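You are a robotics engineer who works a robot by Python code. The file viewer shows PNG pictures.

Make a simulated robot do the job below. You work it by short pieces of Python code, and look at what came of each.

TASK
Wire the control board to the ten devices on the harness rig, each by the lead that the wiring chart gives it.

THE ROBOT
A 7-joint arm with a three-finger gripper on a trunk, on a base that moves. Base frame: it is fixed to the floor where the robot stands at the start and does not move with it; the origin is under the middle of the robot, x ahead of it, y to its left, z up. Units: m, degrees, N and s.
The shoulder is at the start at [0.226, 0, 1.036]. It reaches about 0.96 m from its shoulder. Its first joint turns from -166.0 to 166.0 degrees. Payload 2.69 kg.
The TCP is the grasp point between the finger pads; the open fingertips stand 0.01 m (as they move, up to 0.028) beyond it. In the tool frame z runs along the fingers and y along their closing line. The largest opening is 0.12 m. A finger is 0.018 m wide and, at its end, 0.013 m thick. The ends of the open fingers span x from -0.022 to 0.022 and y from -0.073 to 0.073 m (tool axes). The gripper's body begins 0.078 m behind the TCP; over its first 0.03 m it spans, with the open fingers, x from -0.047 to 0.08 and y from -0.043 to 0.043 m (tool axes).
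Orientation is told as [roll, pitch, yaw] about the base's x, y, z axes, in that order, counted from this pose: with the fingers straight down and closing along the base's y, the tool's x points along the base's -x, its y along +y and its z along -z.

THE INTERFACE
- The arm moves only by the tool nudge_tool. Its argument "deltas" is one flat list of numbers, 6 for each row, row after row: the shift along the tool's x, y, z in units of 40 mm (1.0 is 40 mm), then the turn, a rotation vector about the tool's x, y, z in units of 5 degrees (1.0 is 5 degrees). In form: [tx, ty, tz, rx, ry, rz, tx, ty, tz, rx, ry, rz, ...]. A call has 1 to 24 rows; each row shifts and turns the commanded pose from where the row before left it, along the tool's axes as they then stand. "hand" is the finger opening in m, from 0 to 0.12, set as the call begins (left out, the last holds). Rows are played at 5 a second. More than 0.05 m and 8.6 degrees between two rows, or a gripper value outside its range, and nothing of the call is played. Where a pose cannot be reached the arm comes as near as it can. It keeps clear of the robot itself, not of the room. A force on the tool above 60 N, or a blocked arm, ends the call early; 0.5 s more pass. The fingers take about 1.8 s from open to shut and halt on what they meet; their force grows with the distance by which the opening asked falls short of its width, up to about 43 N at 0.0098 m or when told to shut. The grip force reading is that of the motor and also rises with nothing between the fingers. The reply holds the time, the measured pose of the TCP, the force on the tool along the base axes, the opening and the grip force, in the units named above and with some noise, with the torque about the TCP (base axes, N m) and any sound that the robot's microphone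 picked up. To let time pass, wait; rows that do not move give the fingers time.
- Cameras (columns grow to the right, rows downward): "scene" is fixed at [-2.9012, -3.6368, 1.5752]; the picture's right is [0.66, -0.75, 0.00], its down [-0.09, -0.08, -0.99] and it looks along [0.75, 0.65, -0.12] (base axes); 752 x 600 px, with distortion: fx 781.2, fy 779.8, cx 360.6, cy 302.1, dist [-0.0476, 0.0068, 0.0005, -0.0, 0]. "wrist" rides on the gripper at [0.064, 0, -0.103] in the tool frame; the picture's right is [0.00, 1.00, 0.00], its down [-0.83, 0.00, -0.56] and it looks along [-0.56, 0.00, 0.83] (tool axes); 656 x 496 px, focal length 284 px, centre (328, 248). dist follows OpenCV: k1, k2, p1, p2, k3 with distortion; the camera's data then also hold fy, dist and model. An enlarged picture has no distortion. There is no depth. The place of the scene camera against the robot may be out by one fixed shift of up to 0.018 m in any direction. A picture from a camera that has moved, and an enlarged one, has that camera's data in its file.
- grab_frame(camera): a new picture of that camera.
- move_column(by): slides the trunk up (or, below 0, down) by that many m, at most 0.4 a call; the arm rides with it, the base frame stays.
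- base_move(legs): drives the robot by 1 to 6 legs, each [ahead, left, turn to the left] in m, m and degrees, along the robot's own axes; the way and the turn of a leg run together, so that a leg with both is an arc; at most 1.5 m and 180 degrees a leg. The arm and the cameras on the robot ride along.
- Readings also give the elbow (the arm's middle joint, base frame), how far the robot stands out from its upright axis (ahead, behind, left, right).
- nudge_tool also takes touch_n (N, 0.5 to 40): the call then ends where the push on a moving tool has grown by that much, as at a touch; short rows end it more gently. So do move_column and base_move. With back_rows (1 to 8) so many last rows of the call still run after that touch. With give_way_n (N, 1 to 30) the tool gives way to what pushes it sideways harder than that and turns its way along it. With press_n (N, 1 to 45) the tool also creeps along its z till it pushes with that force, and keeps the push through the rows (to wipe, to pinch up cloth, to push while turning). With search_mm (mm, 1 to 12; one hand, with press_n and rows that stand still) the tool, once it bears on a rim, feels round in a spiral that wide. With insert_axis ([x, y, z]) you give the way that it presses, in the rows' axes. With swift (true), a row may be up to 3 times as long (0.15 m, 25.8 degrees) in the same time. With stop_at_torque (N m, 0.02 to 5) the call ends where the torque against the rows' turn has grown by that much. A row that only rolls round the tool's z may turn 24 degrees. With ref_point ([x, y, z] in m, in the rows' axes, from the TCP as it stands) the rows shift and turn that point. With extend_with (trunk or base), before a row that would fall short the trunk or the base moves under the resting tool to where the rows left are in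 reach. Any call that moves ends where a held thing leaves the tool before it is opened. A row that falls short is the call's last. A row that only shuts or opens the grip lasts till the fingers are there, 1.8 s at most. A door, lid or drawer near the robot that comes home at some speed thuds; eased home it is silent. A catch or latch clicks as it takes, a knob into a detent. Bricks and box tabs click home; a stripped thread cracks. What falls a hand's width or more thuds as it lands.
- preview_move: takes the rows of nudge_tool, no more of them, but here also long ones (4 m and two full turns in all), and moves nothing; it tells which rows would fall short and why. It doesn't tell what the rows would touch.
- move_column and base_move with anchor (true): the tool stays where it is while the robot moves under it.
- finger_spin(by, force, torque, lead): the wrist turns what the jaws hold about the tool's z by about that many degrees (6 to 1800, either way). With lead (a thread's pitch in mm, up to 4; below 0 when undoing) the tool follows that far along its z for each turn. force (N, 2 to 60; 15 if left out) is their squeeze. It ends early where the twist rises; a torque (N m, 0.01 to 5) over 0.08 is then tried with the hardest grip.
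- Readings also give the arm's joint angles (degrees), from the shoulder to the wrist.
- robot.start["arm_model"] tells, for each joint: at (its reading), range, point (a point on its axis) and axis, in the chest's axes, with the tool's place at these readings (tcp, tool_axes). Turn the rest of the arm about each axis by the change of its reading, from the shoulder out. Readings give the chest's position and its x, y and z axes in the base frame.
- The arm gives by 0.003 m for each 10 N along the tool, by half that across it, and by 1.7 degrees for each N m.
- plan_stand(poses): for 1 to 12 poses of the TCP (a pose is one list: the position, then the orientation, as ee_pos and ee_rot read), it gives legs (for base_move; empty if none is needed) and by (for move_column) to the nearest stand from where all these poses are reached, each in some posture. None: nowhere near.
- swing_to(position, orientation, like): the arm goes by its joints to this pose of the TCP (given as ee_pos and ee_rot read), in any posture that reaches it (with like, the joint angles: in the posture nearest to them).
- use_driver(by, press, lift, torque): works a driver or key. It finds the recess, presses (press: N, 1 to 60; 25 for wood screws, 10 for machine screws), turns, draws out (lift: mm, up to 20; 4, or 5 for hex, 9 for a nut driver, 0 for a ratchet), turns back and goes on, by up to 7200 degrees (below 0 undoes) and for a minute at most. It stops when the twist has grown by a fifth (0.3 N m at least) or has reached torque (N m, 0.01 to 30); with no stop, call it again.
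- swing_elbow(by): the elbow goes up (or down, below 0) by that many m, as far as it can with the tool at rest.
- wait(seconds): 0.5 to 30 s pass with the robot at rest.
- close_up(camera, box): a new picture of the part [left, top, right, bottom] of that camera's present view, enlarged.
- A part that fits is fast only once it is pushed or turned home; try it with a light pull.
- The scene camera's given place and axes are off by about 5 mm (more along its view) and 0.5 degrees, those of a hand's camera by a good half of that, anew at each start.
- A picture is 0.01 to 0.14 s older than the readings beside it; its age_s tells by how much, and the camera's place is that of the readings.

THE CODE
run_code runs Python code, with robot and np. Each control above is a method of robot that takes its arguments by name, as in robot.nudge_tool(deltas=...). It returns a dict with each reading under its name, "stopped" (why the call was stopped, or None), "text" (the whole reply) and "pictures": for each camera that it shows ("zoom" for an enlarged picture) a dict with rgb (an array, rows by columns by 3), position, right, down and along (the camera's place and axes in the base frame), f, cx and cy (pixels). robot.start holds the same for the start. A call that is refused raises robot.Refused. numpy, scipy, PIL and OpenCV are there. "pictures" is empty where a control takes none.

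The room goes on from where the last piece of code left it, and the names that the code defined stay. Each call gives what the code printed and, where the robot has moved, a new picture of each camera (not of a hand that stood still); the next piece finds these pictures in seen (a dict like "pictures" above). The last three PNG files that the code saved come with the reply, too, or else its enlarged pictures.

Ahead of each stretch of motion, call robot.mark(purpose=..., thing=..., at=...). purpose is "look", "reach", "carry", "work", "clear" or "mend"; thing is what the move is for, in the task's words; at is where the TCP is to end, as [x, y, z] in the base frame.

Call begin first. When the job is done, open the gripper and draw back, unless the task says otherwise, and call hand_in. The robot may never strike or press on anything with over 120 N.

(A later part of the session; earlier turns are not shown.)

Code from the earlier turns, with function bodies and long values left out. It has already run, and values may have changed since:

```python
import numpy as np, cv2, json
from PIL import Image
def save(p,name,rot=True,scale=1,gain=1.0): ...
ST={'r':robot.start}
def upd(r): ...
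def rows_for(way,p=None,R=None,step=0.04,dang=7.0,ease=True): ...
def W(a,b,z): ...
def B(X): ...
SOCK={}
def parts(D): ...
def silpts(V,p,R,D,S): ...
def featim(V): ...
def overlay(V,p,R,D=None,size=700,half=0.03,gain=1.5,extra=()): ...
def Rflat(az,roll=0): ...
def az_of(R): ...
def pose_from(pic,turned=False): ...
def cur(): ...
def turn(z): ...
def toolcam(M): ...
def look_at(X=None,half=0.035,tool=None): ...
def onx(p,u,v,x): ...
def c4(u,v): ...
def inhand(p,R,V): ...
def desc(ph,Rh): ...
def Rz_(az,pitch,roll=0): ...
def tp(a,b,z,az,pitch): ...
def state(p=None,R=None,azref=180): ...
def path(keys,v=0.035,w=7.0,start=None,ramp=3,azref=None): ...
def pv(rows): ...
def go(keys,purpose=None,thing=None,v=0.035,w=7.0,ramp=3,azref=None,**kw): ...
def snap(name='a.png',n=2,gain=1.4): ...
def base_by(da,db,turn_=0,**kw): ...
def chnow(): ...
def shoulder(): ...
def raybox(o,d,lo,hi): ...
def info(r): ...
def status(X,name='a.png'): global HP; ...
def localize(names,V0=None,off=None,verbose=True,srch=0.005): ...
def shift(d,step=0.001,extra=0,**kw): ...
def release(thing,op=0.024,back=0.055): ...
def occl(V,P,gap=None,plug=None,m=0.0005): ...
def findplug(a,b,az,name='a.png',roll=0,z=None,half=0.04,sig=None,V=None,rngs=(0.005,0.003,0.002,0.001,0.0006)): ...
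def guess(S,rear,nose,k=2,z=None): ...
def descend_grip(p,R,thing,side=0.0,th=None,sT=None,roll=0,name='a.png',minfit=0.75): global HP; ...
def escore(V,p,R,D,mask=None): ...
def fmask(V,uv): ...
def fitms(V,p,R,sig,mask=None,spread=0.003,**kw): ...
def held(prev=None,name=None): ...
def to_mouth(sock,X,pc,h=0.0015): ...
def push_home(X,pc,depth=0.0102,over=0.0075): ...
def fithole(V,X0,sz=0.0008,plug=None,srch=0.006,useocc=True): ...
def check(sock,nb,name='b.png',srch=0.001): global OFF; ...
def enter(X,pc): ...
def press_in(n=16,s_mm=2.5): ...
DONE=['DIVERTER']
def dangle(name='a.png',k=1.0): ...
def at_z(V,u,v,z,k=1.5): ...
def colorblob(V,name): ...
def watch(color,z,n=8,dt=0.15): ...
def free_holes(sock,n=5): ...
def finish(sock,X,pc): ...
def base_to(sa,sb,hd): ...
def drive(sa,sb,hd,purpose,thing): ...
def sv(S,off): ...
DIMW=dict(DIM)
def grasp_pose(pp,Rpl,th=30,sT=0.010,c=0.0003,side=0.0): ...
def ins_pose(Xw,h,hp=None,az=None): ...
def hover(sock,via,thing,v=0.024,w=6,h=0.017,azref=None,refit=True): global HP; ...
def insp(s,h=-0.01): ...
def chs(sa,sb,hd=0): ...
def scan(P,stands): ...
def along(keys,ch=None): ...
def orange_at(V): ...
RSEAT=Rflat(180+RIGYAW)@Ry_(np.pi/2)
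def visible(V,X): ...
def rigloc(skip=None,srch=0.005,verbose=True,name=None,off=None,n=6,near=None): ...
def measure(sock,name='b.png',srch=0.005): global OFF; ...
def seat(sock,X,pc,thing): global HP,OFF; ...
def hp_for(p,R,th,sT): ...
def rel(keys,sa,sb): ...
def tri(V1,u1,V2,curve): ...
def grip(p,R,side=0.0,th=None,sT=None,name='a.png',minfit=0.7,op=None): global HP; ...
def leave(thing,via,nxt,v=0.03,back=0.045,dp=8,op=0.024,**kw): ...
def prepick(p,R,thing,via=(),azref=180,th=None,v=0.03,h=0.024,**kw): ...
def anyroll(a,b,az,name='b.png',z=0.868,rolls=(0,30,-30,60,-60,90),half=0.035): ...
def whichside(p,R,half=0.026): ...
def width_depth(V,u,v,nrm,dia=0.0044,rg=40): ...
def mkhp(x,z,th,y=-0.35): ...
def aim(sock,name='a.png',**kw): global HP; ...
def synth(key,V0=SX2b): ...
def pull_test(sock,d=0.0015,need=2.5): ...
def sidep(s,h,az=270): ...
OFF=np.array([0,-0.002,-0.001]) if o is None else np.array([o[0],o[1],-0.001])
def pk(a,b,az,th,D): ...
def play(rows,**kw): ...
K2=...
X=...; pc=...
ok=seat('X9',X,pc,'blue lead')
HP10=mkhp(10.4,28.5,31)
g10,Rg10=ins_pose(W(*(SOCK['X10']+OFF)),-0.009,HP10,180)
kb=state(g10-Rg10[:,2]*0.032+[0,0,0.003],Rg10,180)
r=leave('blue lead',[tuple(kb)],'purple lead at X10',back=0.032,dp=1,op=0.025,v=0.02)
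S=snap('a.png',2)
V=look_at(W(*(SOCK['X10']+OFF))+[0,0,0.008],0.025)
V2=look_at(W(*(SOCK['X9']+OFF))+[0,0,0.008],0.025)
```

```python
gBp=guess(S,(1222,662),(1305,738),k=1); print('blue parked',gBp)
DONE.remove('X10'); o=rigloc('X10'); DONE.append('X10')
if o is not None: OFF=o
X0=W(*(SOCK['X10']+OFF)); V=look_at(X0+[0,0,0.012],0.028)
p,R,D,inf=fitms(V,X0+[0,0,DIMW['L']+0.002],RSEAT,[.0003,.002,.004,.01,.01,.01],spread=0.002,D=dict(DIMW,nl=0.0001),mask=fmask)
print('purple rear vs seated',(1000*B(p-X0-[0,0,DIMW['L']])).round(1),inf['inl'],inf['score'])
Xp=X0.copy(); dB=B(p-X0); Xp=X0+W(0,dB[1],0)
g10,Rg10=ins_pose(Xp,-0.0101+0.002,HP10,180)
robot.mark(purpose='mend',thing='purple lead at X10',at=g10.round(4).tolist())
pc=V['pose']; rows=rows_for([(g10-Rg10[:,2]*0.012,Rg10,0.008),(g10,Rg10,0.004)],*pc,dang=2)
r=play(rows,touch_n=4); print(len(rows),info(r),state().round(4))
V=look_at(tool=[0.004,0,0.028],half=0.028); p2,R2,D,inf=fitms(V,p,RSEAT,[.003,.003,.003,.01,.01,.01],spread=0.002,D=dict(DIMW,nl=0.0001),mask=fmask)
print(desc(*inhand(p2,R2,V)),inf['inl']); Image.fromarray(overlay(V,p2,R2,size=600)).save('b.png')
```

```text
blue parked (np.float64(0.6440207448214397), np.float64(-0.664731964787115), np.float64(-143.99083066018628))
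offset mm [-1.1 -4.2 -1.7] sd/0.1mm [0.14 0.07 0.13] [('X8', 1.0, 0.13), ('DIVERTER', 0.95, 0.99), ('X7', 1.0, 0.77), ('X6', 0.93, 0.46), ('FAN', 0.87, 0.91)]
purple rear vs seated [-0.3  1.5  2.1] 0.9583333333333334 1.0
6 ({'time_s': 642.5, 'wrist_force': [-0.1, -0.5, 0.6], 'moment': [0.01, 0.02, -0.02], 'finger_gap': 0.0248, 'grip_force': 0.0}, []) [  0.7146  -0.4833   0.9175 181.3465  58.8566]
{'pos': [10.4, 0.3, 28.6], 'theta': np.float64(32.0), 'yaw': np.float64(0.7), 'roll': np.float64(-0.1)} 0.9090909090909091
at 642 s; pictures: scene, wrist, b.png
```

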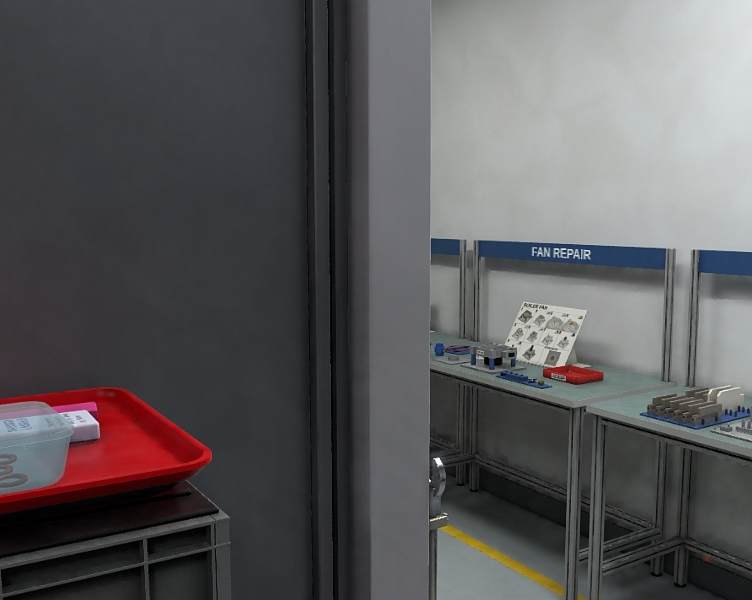

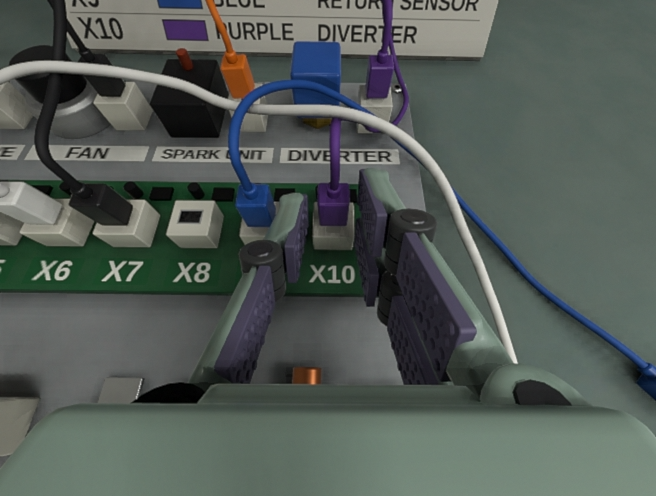

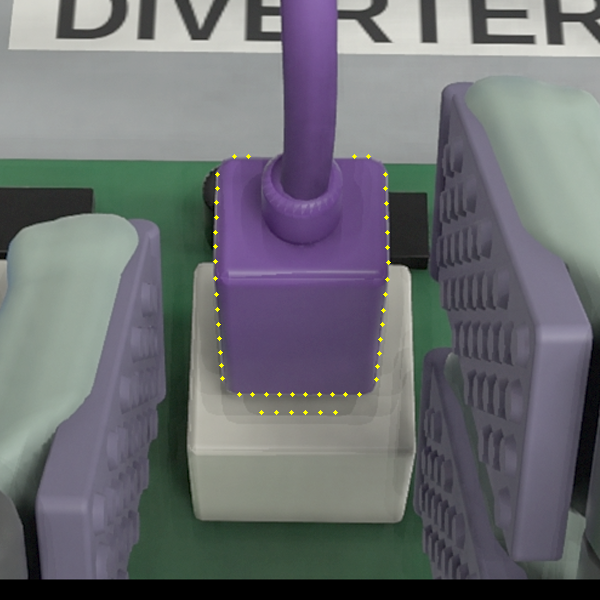

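```python
im0=look_at(tool=[-0.003,0,0.032],half=0.022)['rgb']
r=play(np.zeros((1,6)),hand=0.004); print(info(r))
r=press_in(n=18,s_mm=1)
im1=look_at(tool=[-0.003,0,0.032],half=0.022)['rgb']
save(np.hstack([im0,im1]),'c.png',rot=False,gain=1.5); print(state())
```

```text
({'time_s': 643.2, 'wrist_force': [0.5, -0.4, 0.2], 'mean force': [0.2, -0.05, 0.09], 'moment': [-0.02, 0.0, 0.0], 'finger_gap': 0.016, 'grip_force': 33.4}, [])
({'time_s': 660.3, 'wrist_force': [0.5, -2.3, 8.1], 'mean force': [-0.35, -1.11, 7.76], 'moment': [-0.06, -0.21, 0.02], 'finger_gap': 0.016, 'grip_force': 42.5}, ['the tool went since the first touch: [0.0, 0.0003, -0.003]']) moved [ 0.2 -1.1 -3.6]
[  0.71394278  -0.48235626   0.91287391 180.17475653  59.81543542]
at 660 s; pictures: scene, wrist, c.png
```

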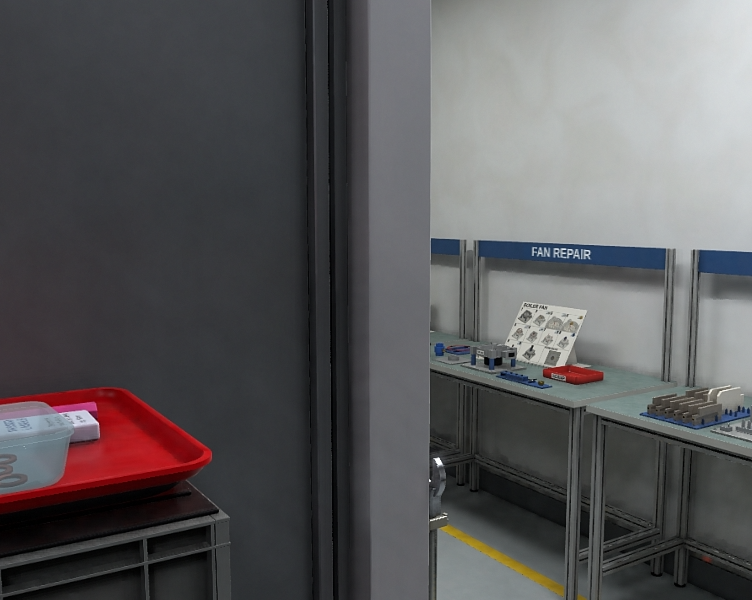

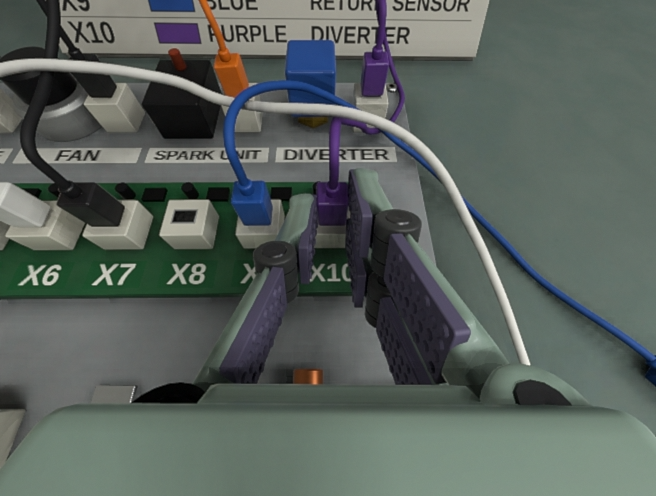

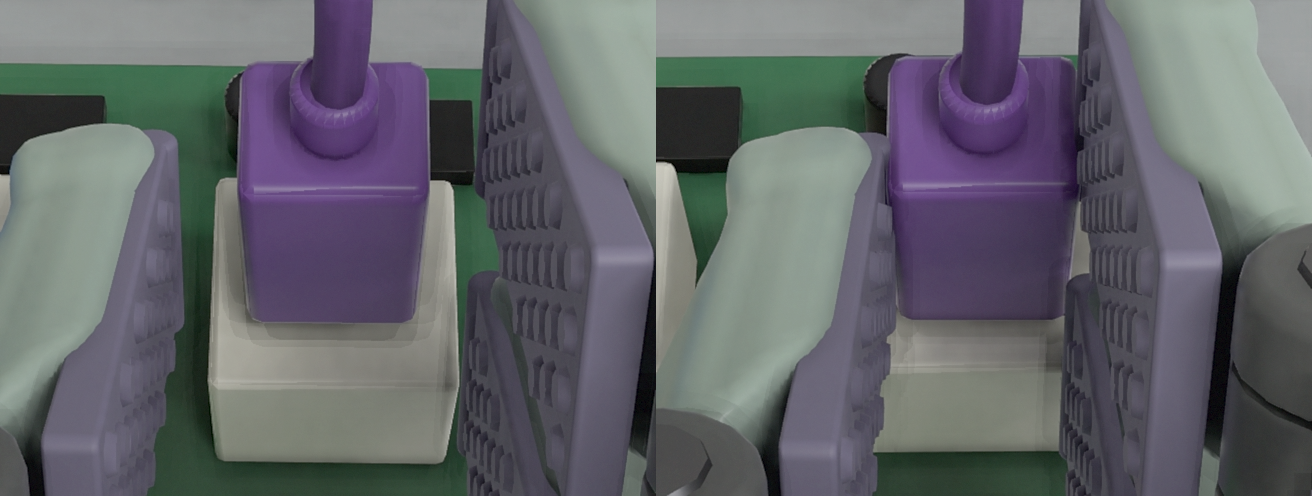

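```python
robot.mark(purpose='work',thing='purple lead at X10',at=cur()[0].round(4).tolist())
p,R=cur(); ax=R.T@np.array([0,0,-1.])
r=upd(robot.nudge_tool(deltas=[0.0]*30,press_n=18,insert_axis=ax.tolist())); print(info(r),'moved',(1000*B(cur()[0]-p)).round(1))
im2=look_at(tool=[-0.003,0,0.032],half=0.022)['rgb']
save(np.hstack([im1,im2]),'c.png',rot=False,gain=1.5); print(state())
```

```text
({'time_s': 661.5, 'wrist_force': [3.0, -2.5, 17.4], 'mean force': [3.63, -2.81, 15.27], 'moment': [-0.13, -0.47, -0.05], 'finger_gap': 0.016, 'grip_force': 42.7}, []) moved [-0.8  0.7 -0.7]
[  0.71338479  -0.48134437   0.91253843 181.33246493  60.63364288]
at 662 s; pictures: scene, wrist, c.png
```

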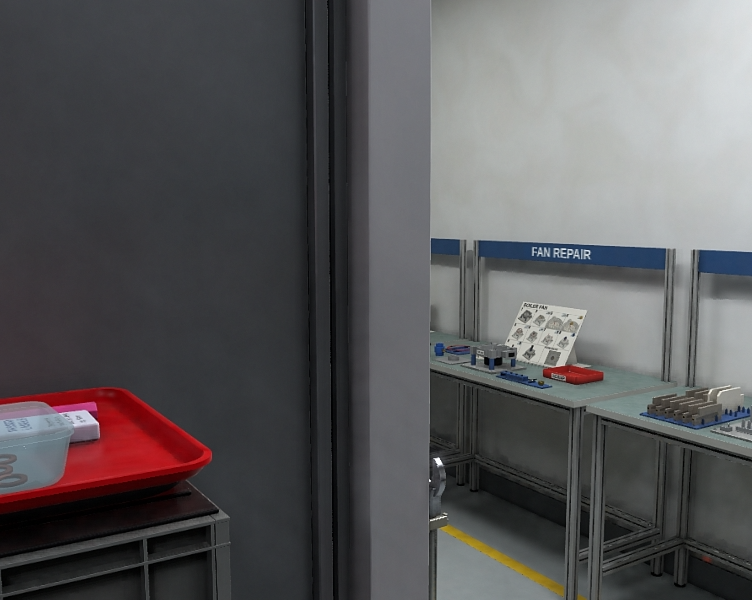

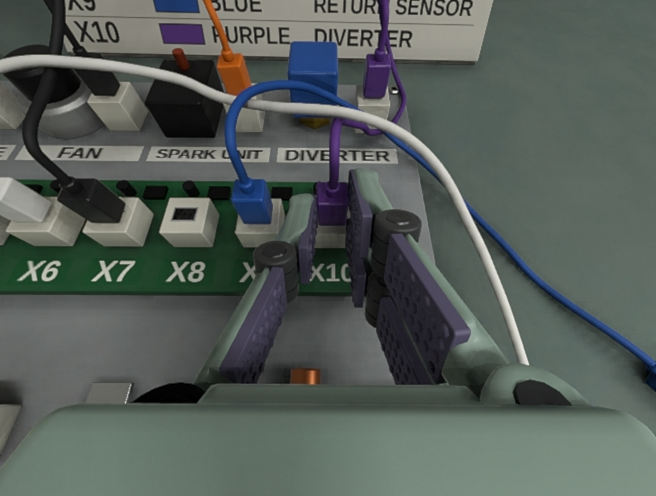

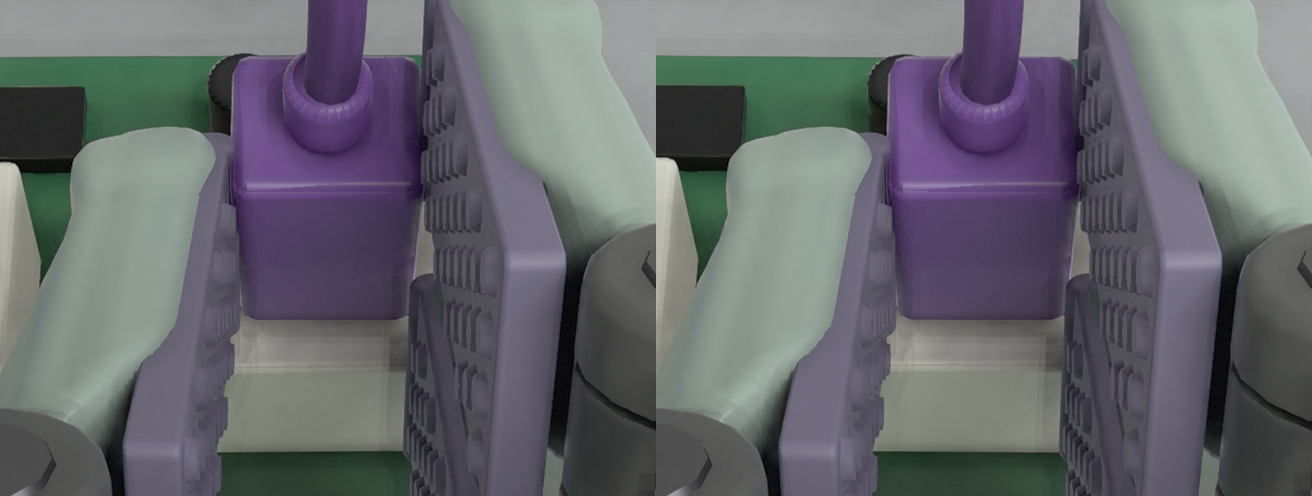

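```python
def gapim(): return look_at(tool=[-0.003,0,0.032],half=0.022)['rgb']
p,R=cur(); up=R.T@np.array([0,0,1.])
def step_up(d,n):
    rows=np.vstack([np.tile(np.r_[up*d/n/0.04,0,0,0],(n,1)),np.zeros((3,6))]); r=play(rows); print(d,'F',r.get('mean force'),'z',state()[2].round(4),[l for l in r['text'].split('\n') if 'heard' in l]); return r['mean force'][2]
Fz=step_up(0.004,4)
for i in range(4):
    if Fz<-3.5: break
    Fz=step_up(0.0012,1)
im3=gapim(); save(np.hstack([im2,im3]),'c.png',rot=False,gain=1.5)
```

```text
0.004 F [2.15, -1.8, 10.02] z 0.9132 []
0.0012 F [1.6, -1.94, 8.29] z 0.9136 []
0.0012 F [2.81, -3.41, 6.28] z 0.9136 []
0.0012 F [1.52, -3.22, 2.62] z 0.913 []
0.0012 F [1.21, -3.03, 0.5] z 0.9138 []
at 667 s; pictures: scene, wrist, c.png
```

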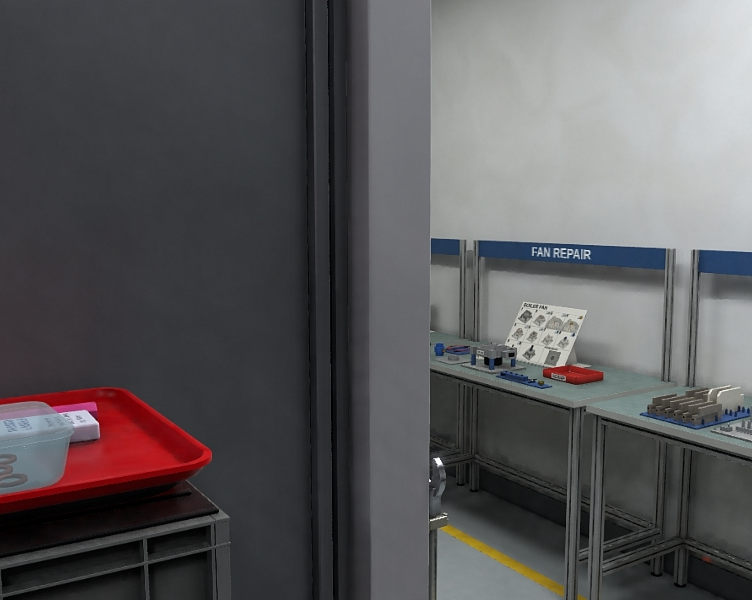

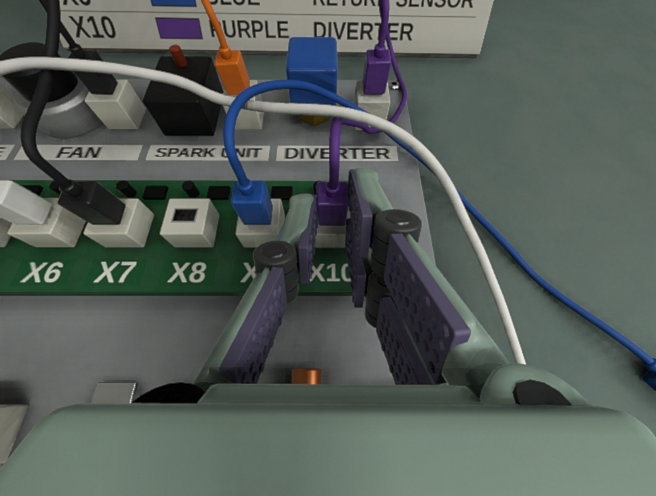

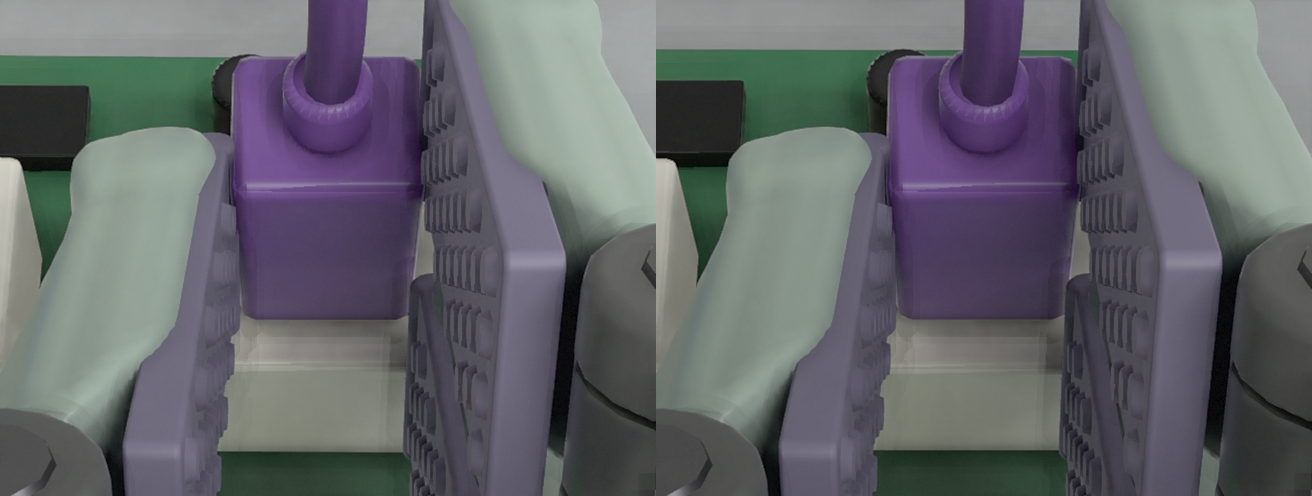

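```python
Fz=step_up(0.0022,2)
im4=gapim(); save(np.hstack([im3,im4]),'c.png',rot=False,gain=1.5)
```

```text
0.0022 F [0.31, -3.01, -0.15] z 0.9127 []
at 668 s; pictures: scene, wrist, c.png
```

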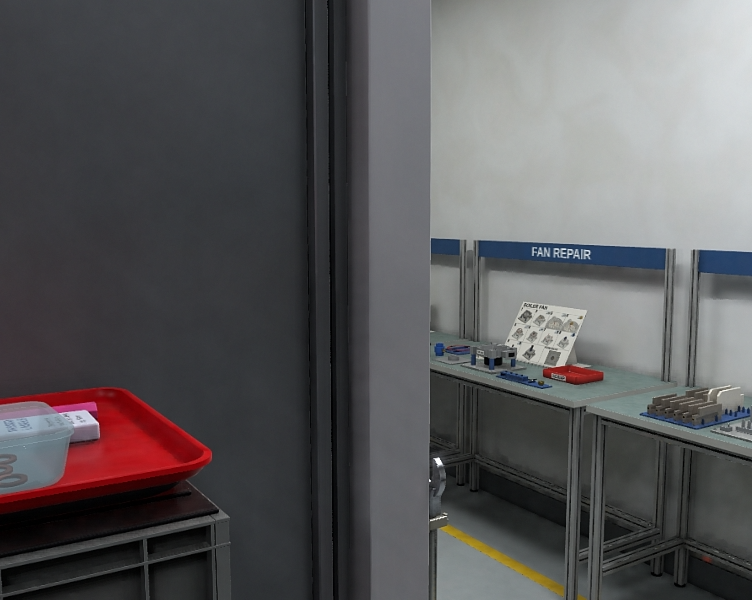

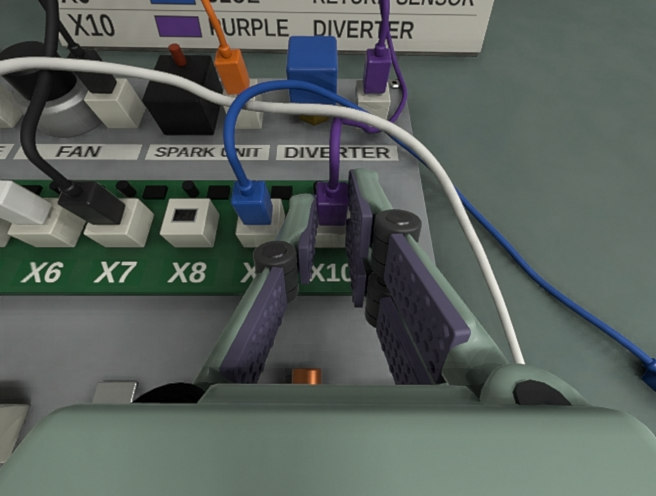

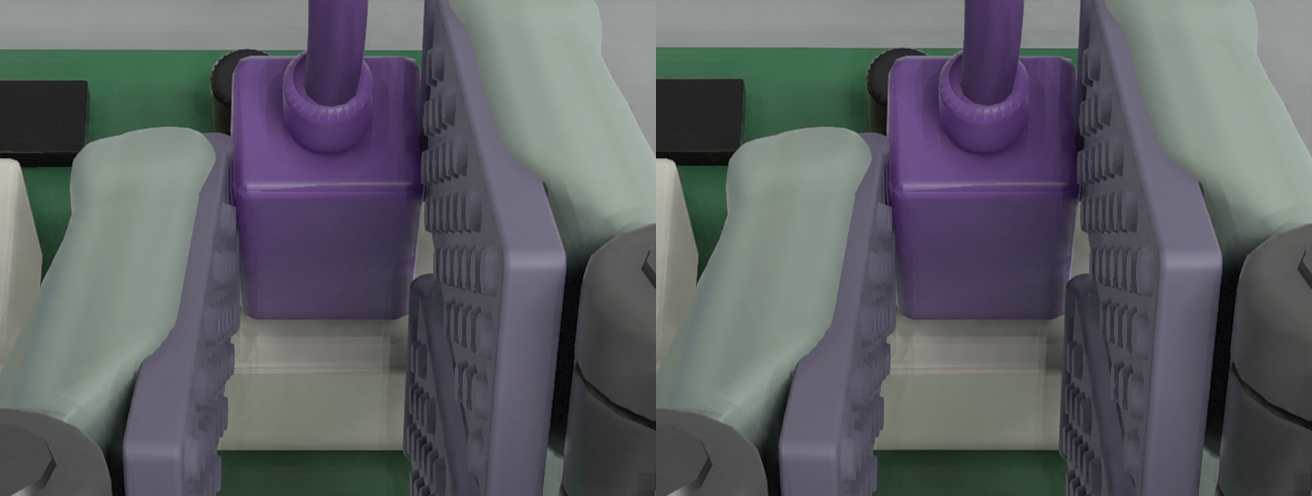

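```python
Fz=step_up(0.002,2)
im5=gapim(); save(np.hstack([im4,im5]),'c.png',rot=False,gain=1.5)
```

```text
0.002 F [-0.56, -2.34, 0.01] z 0.913 []
at 669 s; pictures: scene, wrist, c.png
```

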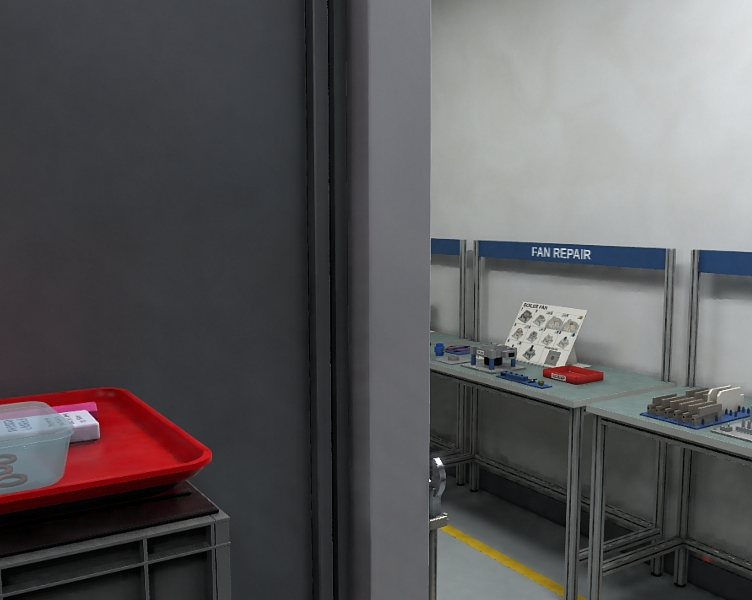

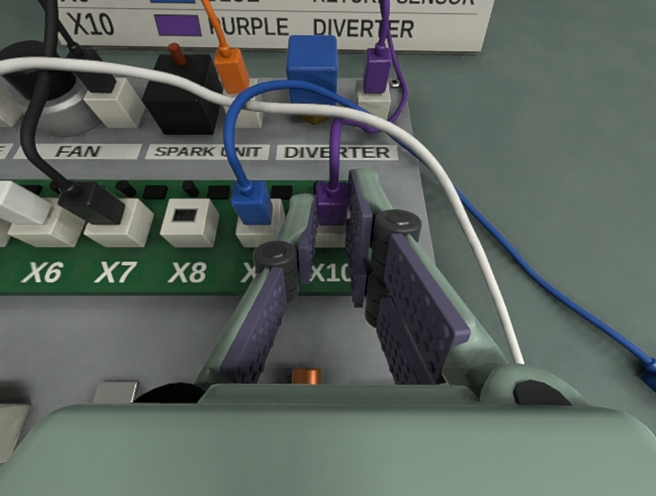

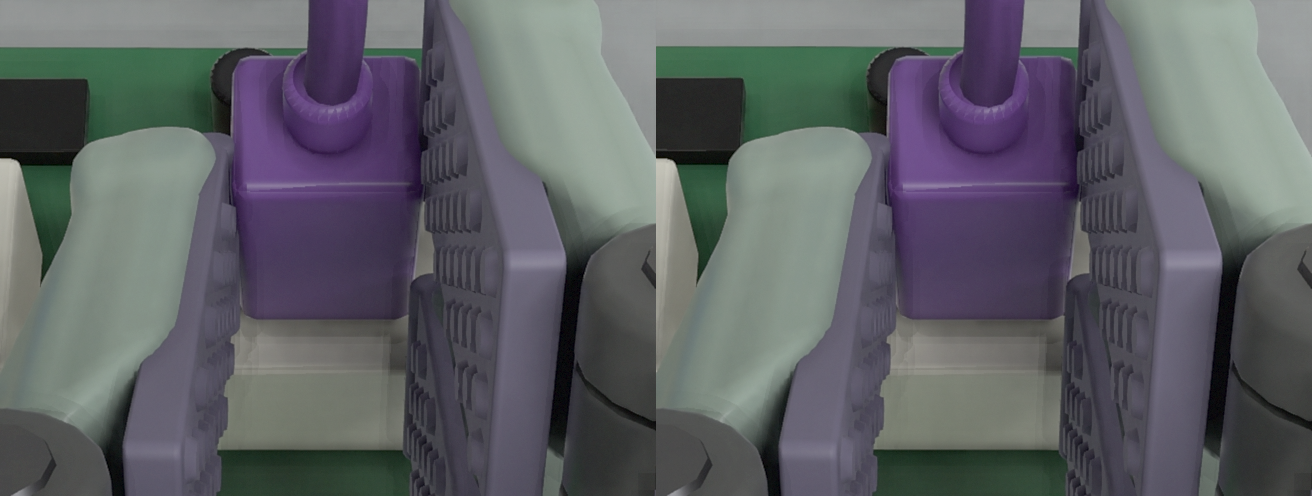

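```python
Fz=step_up(0.002,2)
im6=gapim(); save(np.hstack([im5,im6]),'c.png',rot=False,gain=1.5); print(ST['r']['text'])
```

```text
0.002 F [-1.76, -3.07, -3.26] z 0.9134 []
time_s: 669.9
ee_pos: [0.5077, -0.6735, 0.9298]
ee_rot: [0.6, 58.2, 162.3]
wrist_force: [-2.3, -2.4, -2.9]
mean force: [-1.76, -3.07, -3.26]
moment: [-0.02, 0.35, -0.12]
finger_gap: 0.016
grip_force: 42.6
joint angles: [89.0, 57.7, -66.6, 122.6, -128.0, 69.3, 17.9]
elbow: [0.0128, -0.5902, 0.8558]
joints allow a turn about the tool's z of: [180.0, -200.0]
trunk travel left (down, up): [-0.616, -0.003]
robot x, y, heading: [-0.1399, -0.2093, -18.2]
stands out: [0.794, 0.306, 0.306, 0.385]
chest position: [-0.0196, -0.2508, 1.0397]
chest axes: [[0.9495, -0.3137, -0.0007], [0.3137, 0.9495, 0.0005], [0.0005, -0.0006, 1.0]]
at 670 s; pictures: scene, wrist, c.png
```

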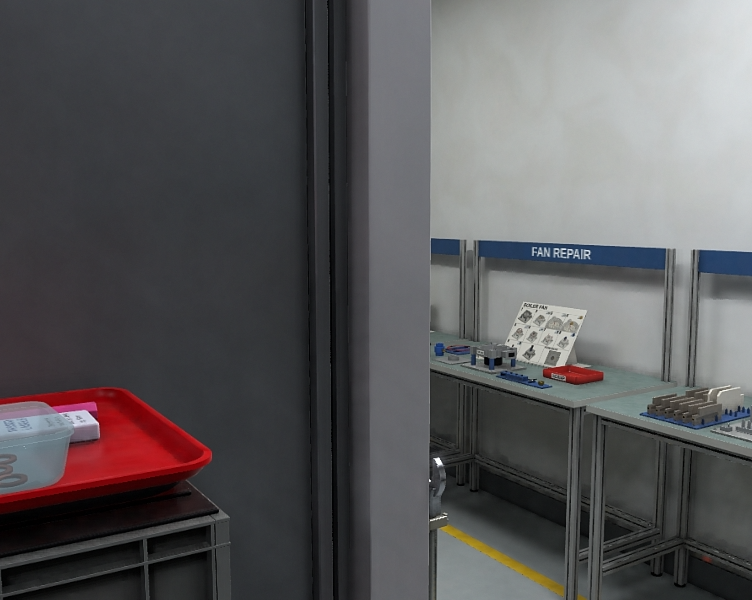

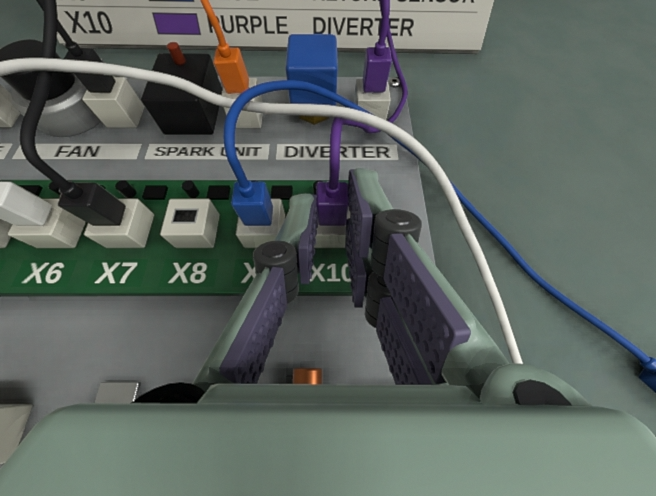

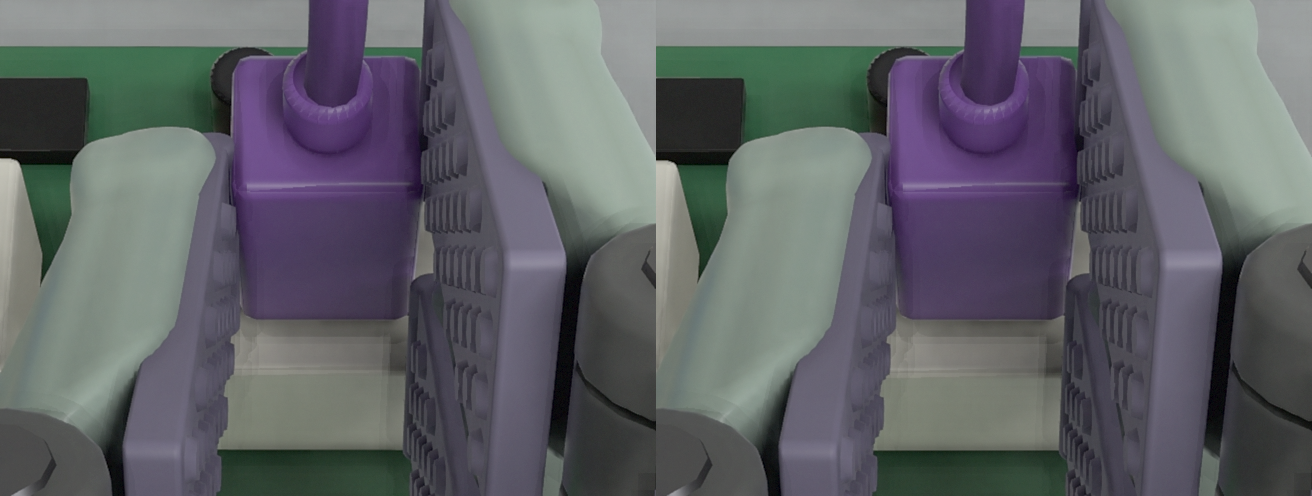

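```python
Fz=step_up(0.0018,2)
im7=gapim(); save(np.hstack([im6,im7]),'c.png',rot=False,gain=1.5); print(info(ST['r']))
```

```text
0.0018 F [-1.56, -1.98, -4.2] z 0.9139 []
({'time_s': 671.0, 'wrist_force': [-1.7, -1.2, -4.0], 'mean force': [-1.56, -1.98, -4.2], 'moment': [0.0, 0.31, -0.05], 'finger_gap': 0.016, 'grip_force': 42.8}, [])
at 671 s; pictures: scene, wrist, c.png
```

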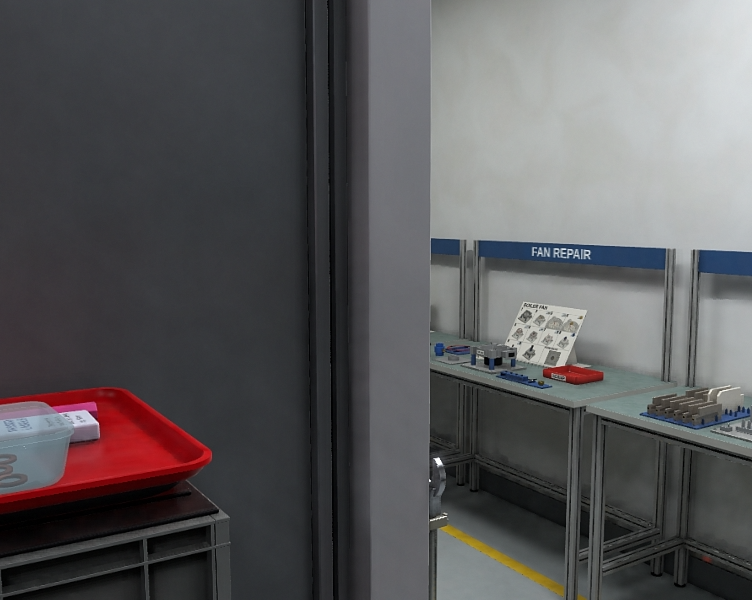

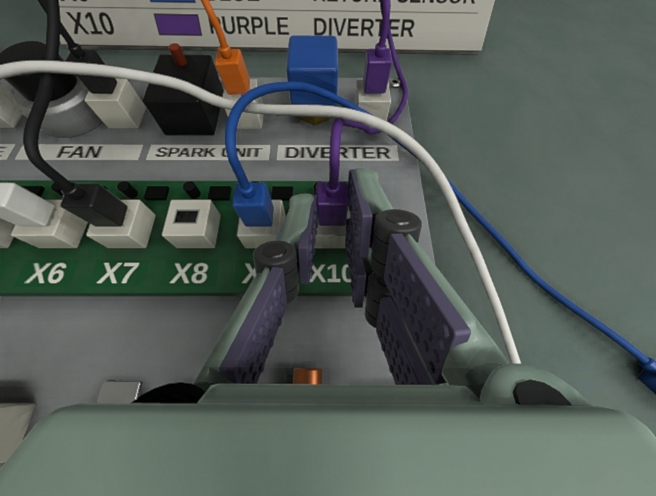

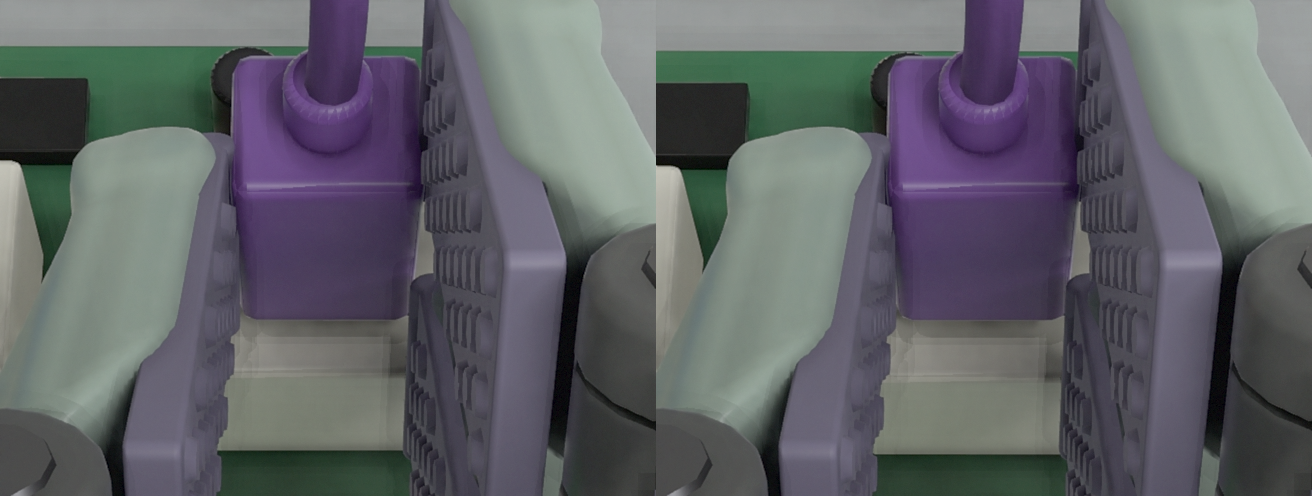

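```python
p,R=cur(); ax=R.T@np.array([0,0,-1.])
r=upd(robot.nudge_tool(deltas=[0.0]*36,press_n=14,insert_axis=ax.tolist())); print(info(r),'moved',(1000*B(cur()[0]-p)).round(1))
im8=gapim(); save(np.hstack([im7,im8]),'c.png',rot=False,gain=1.5); print(state())
```

```text
({'time_s': 672.4, 'wrist_force': [1.4, -2.0, 15.7], 'mean force': [0.15, -2.8, 8.75], 'moment': [-0.16, -0.38, -0.06], 'finger_gap': 0.016, 'grip_force': 43.0}, []) moved [-0.1 -1.3 -1.4]
[  0.71379551  -0.48260317   0.91349191 181.01591727  60.53485594]
at 672 s; pictures: scene, wrist, c.png
```

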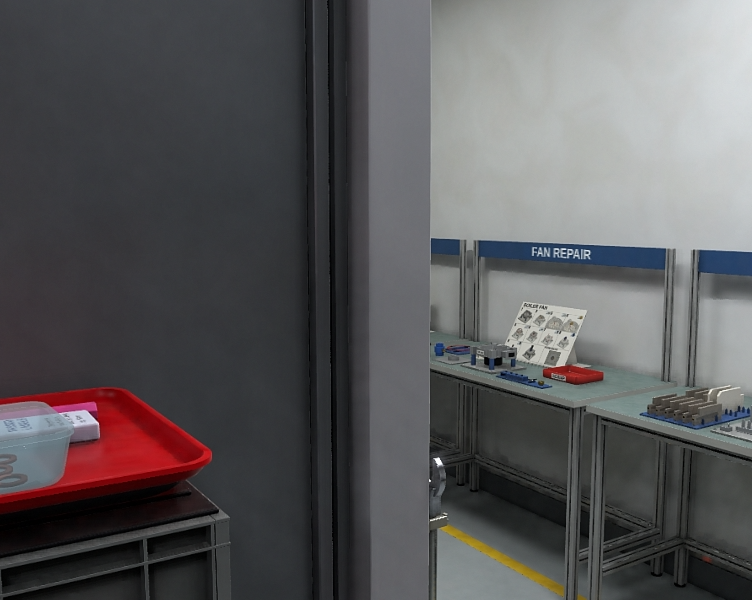

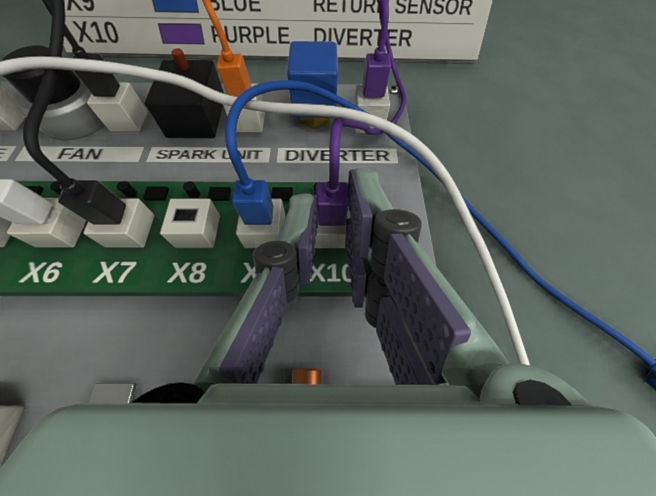

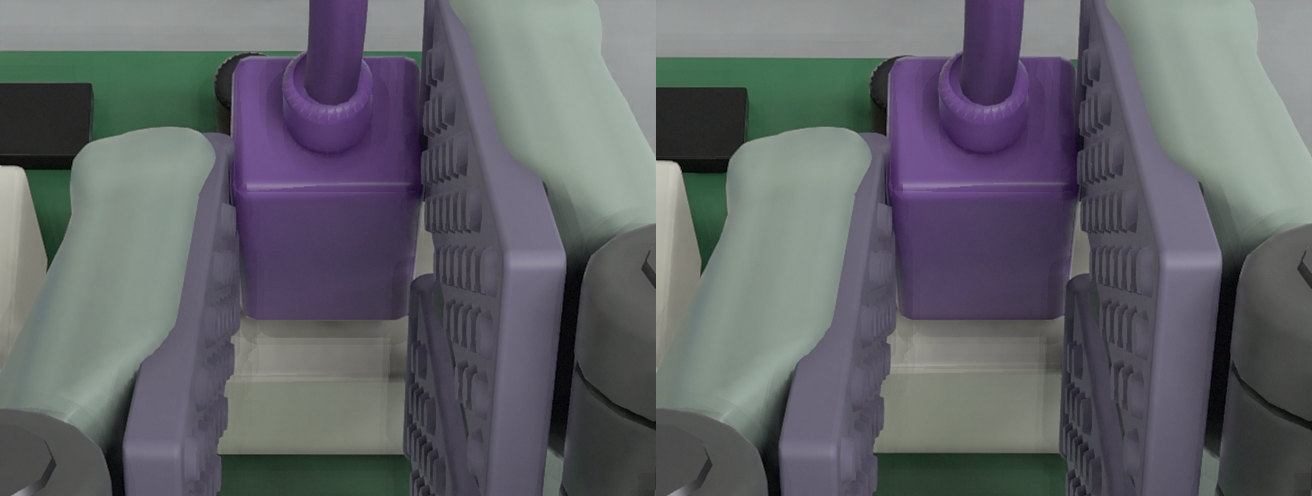

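```python
robot.mark(purpose='mend',thing='purple lead at X10',at=(cur()[0]+[0,0,0.006]).round(4).tolist())
p,R=cur(); up=R.T@np.array([0,0,1.]); z0=state()[2]
Fz=step_up(0.015,6)
for i in range(4):
    if Fz<-9 or state()[2]-z0>0.0052: break
    Fz=step_up(0.0025,2)
im9=gapim(); save(np.hstack([im8,im9]),'c.png',rot=False,gain=1.5); print(state()[2]-z0)
```

```text
0.015 F [-2.42, -2.62, -8.17] z 0.9133 []
0.0025 F [-1.57, -2.06, -4.33] z 0.9226 ['heard: pop']
0.009058494774686898
at 676 s; pictures: scene, wrist, c.png
```

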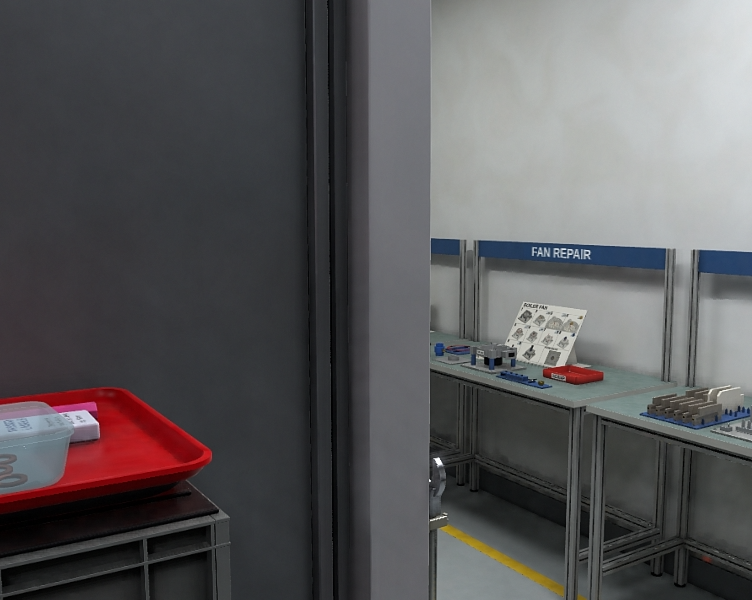

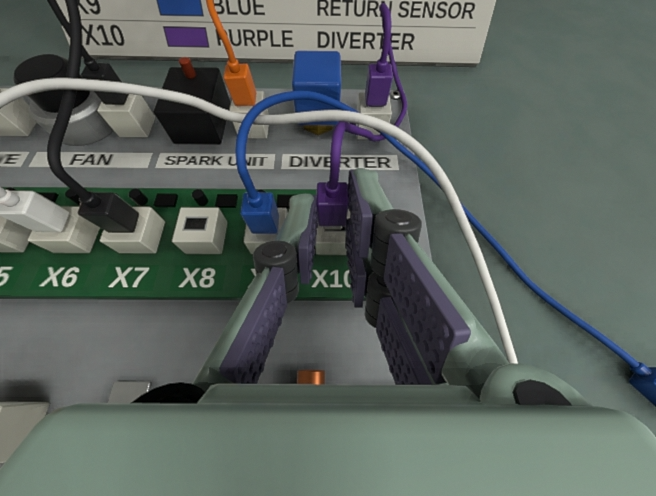

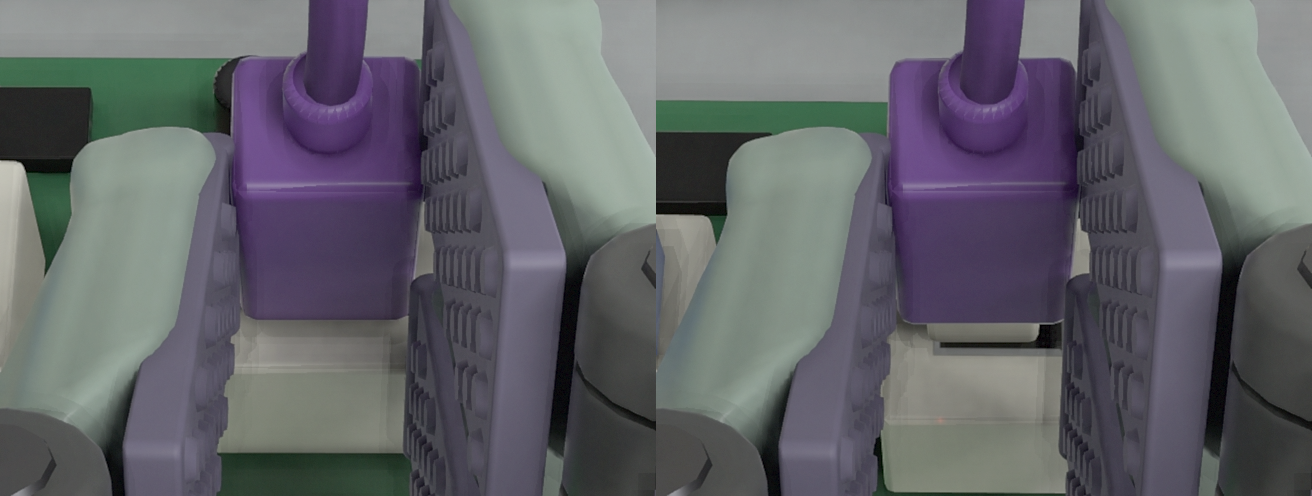

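```python
DONE.remove('X10'); HP=mkhp(10.4,28.5,31); HP=held()
X,pc=measure('X10'); print(robot.wait(seconds=0.5)['mean force'])
```

```text
in hand {'pos': [10.5, -0.3, 29.3], 'theta': np.float64(30.0), 'yaw': np.float64(1.1), 'roll': np.float64(0.1)} 0.98 0.87
offset mm [-0.7 -4.7 -0.5] sd/0.1mm [0.12 0.08 0.13] [('X8', 1.0, 0.17), ('DIVERTER', 0.95, 0.88), ('X7', 1.0, 0.95), ('X6', 0.83, 0.37), ('FAN', 0.83, 0.7)]
in hand {'pos': [10.3, -0.4, 29.9], 'theta': np.float64(29.7), 'yaw': np.float64(1.4), 'roll': np.float64(0.2)} 1.0 | hole [ 0.7215 -0.4816  0.9005] vs map [-0.8 -3.5 -0.5] fit 0.18 | nose-hole mm [ 0.8  1.4 -3.4] axis [-0.022 -0.028 -0.999]
[-0.26, -0.13, 0.21]
at 676 s; pictures: scene, wrist, b.png
```

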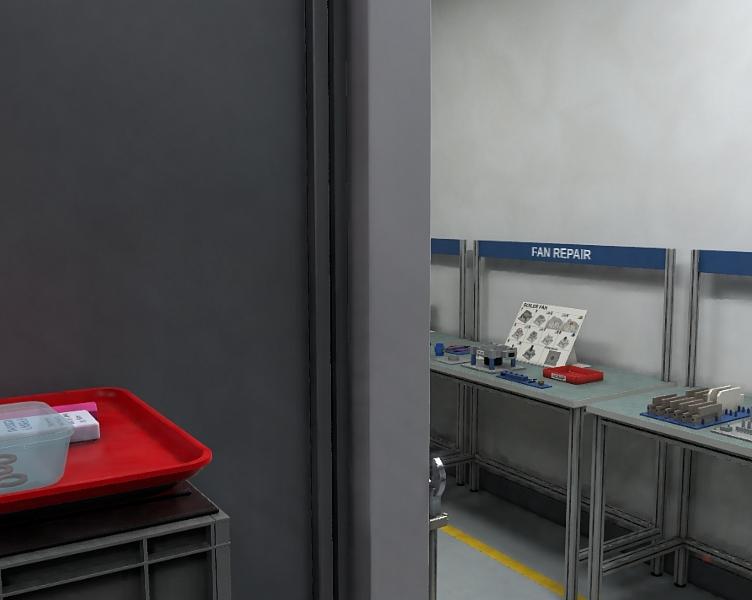

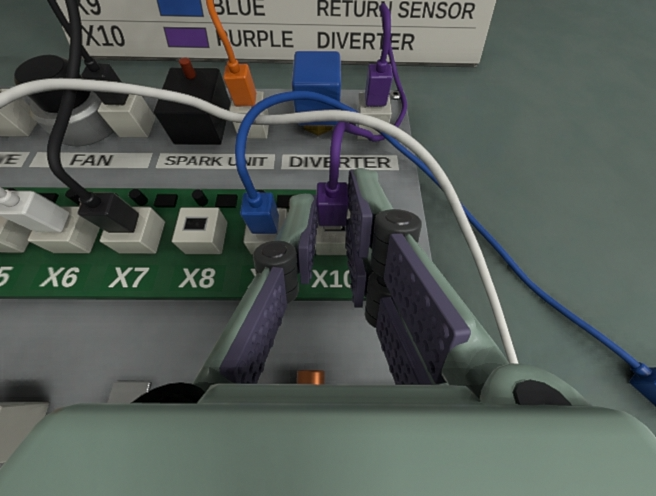

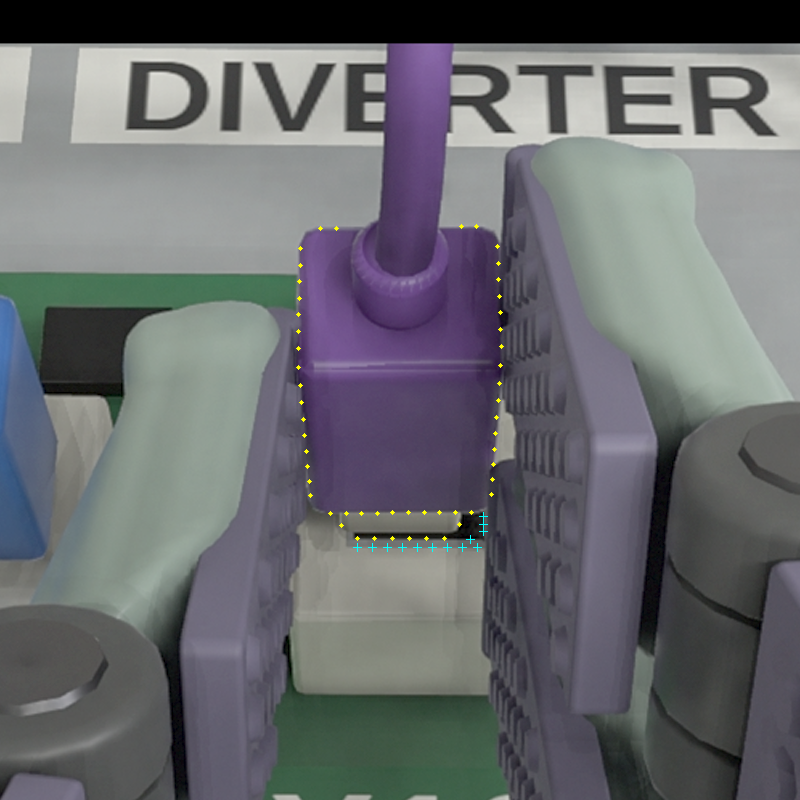

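```python
robot.mark(purpose='mend',thing='purple lead at X10',at=(cur()[0]+[0,0,-0.011]).round(4).tolist())
p,R=cur(); r=play(rows_for([(p+W(-0.0003,-0.0018,0.0003),R,0.001)],p,R),touch_n=5); ima=gapim()
r=press_in(); imb=gapim(); save(np.hstack([ima,imb]),'c.png',rot=False,gain=1.5); print(state())
```

```text
({'time_s': 680.7, 'wrist_force': [0.1, 0.4, 1.9], 'mean force': [-0.2, 0.28, 8.01], 'moment': [0.1, 0.02, 0.04], 'finger_gap': 0.016, 'grip_force': 43.2, 'stopped': 'stopped in row 3: it sank and bears again, or is held from two sides; the commanded pose is now the measured one'}, ['the tool went since the first touch: [-0.0021, 0.0003, -0.0082]', 'heard: snap', 'stopped in row 3: it sank and bears again, or is held from two sides; the commanded pose is now the measured one']) moved [ -2.2   0.1 -10.9]
[  0.71481378  -0.48171651   0.91356492 181.08364593  64.28036784]
at 681 s; pictures: scene, wrist, c.png
```

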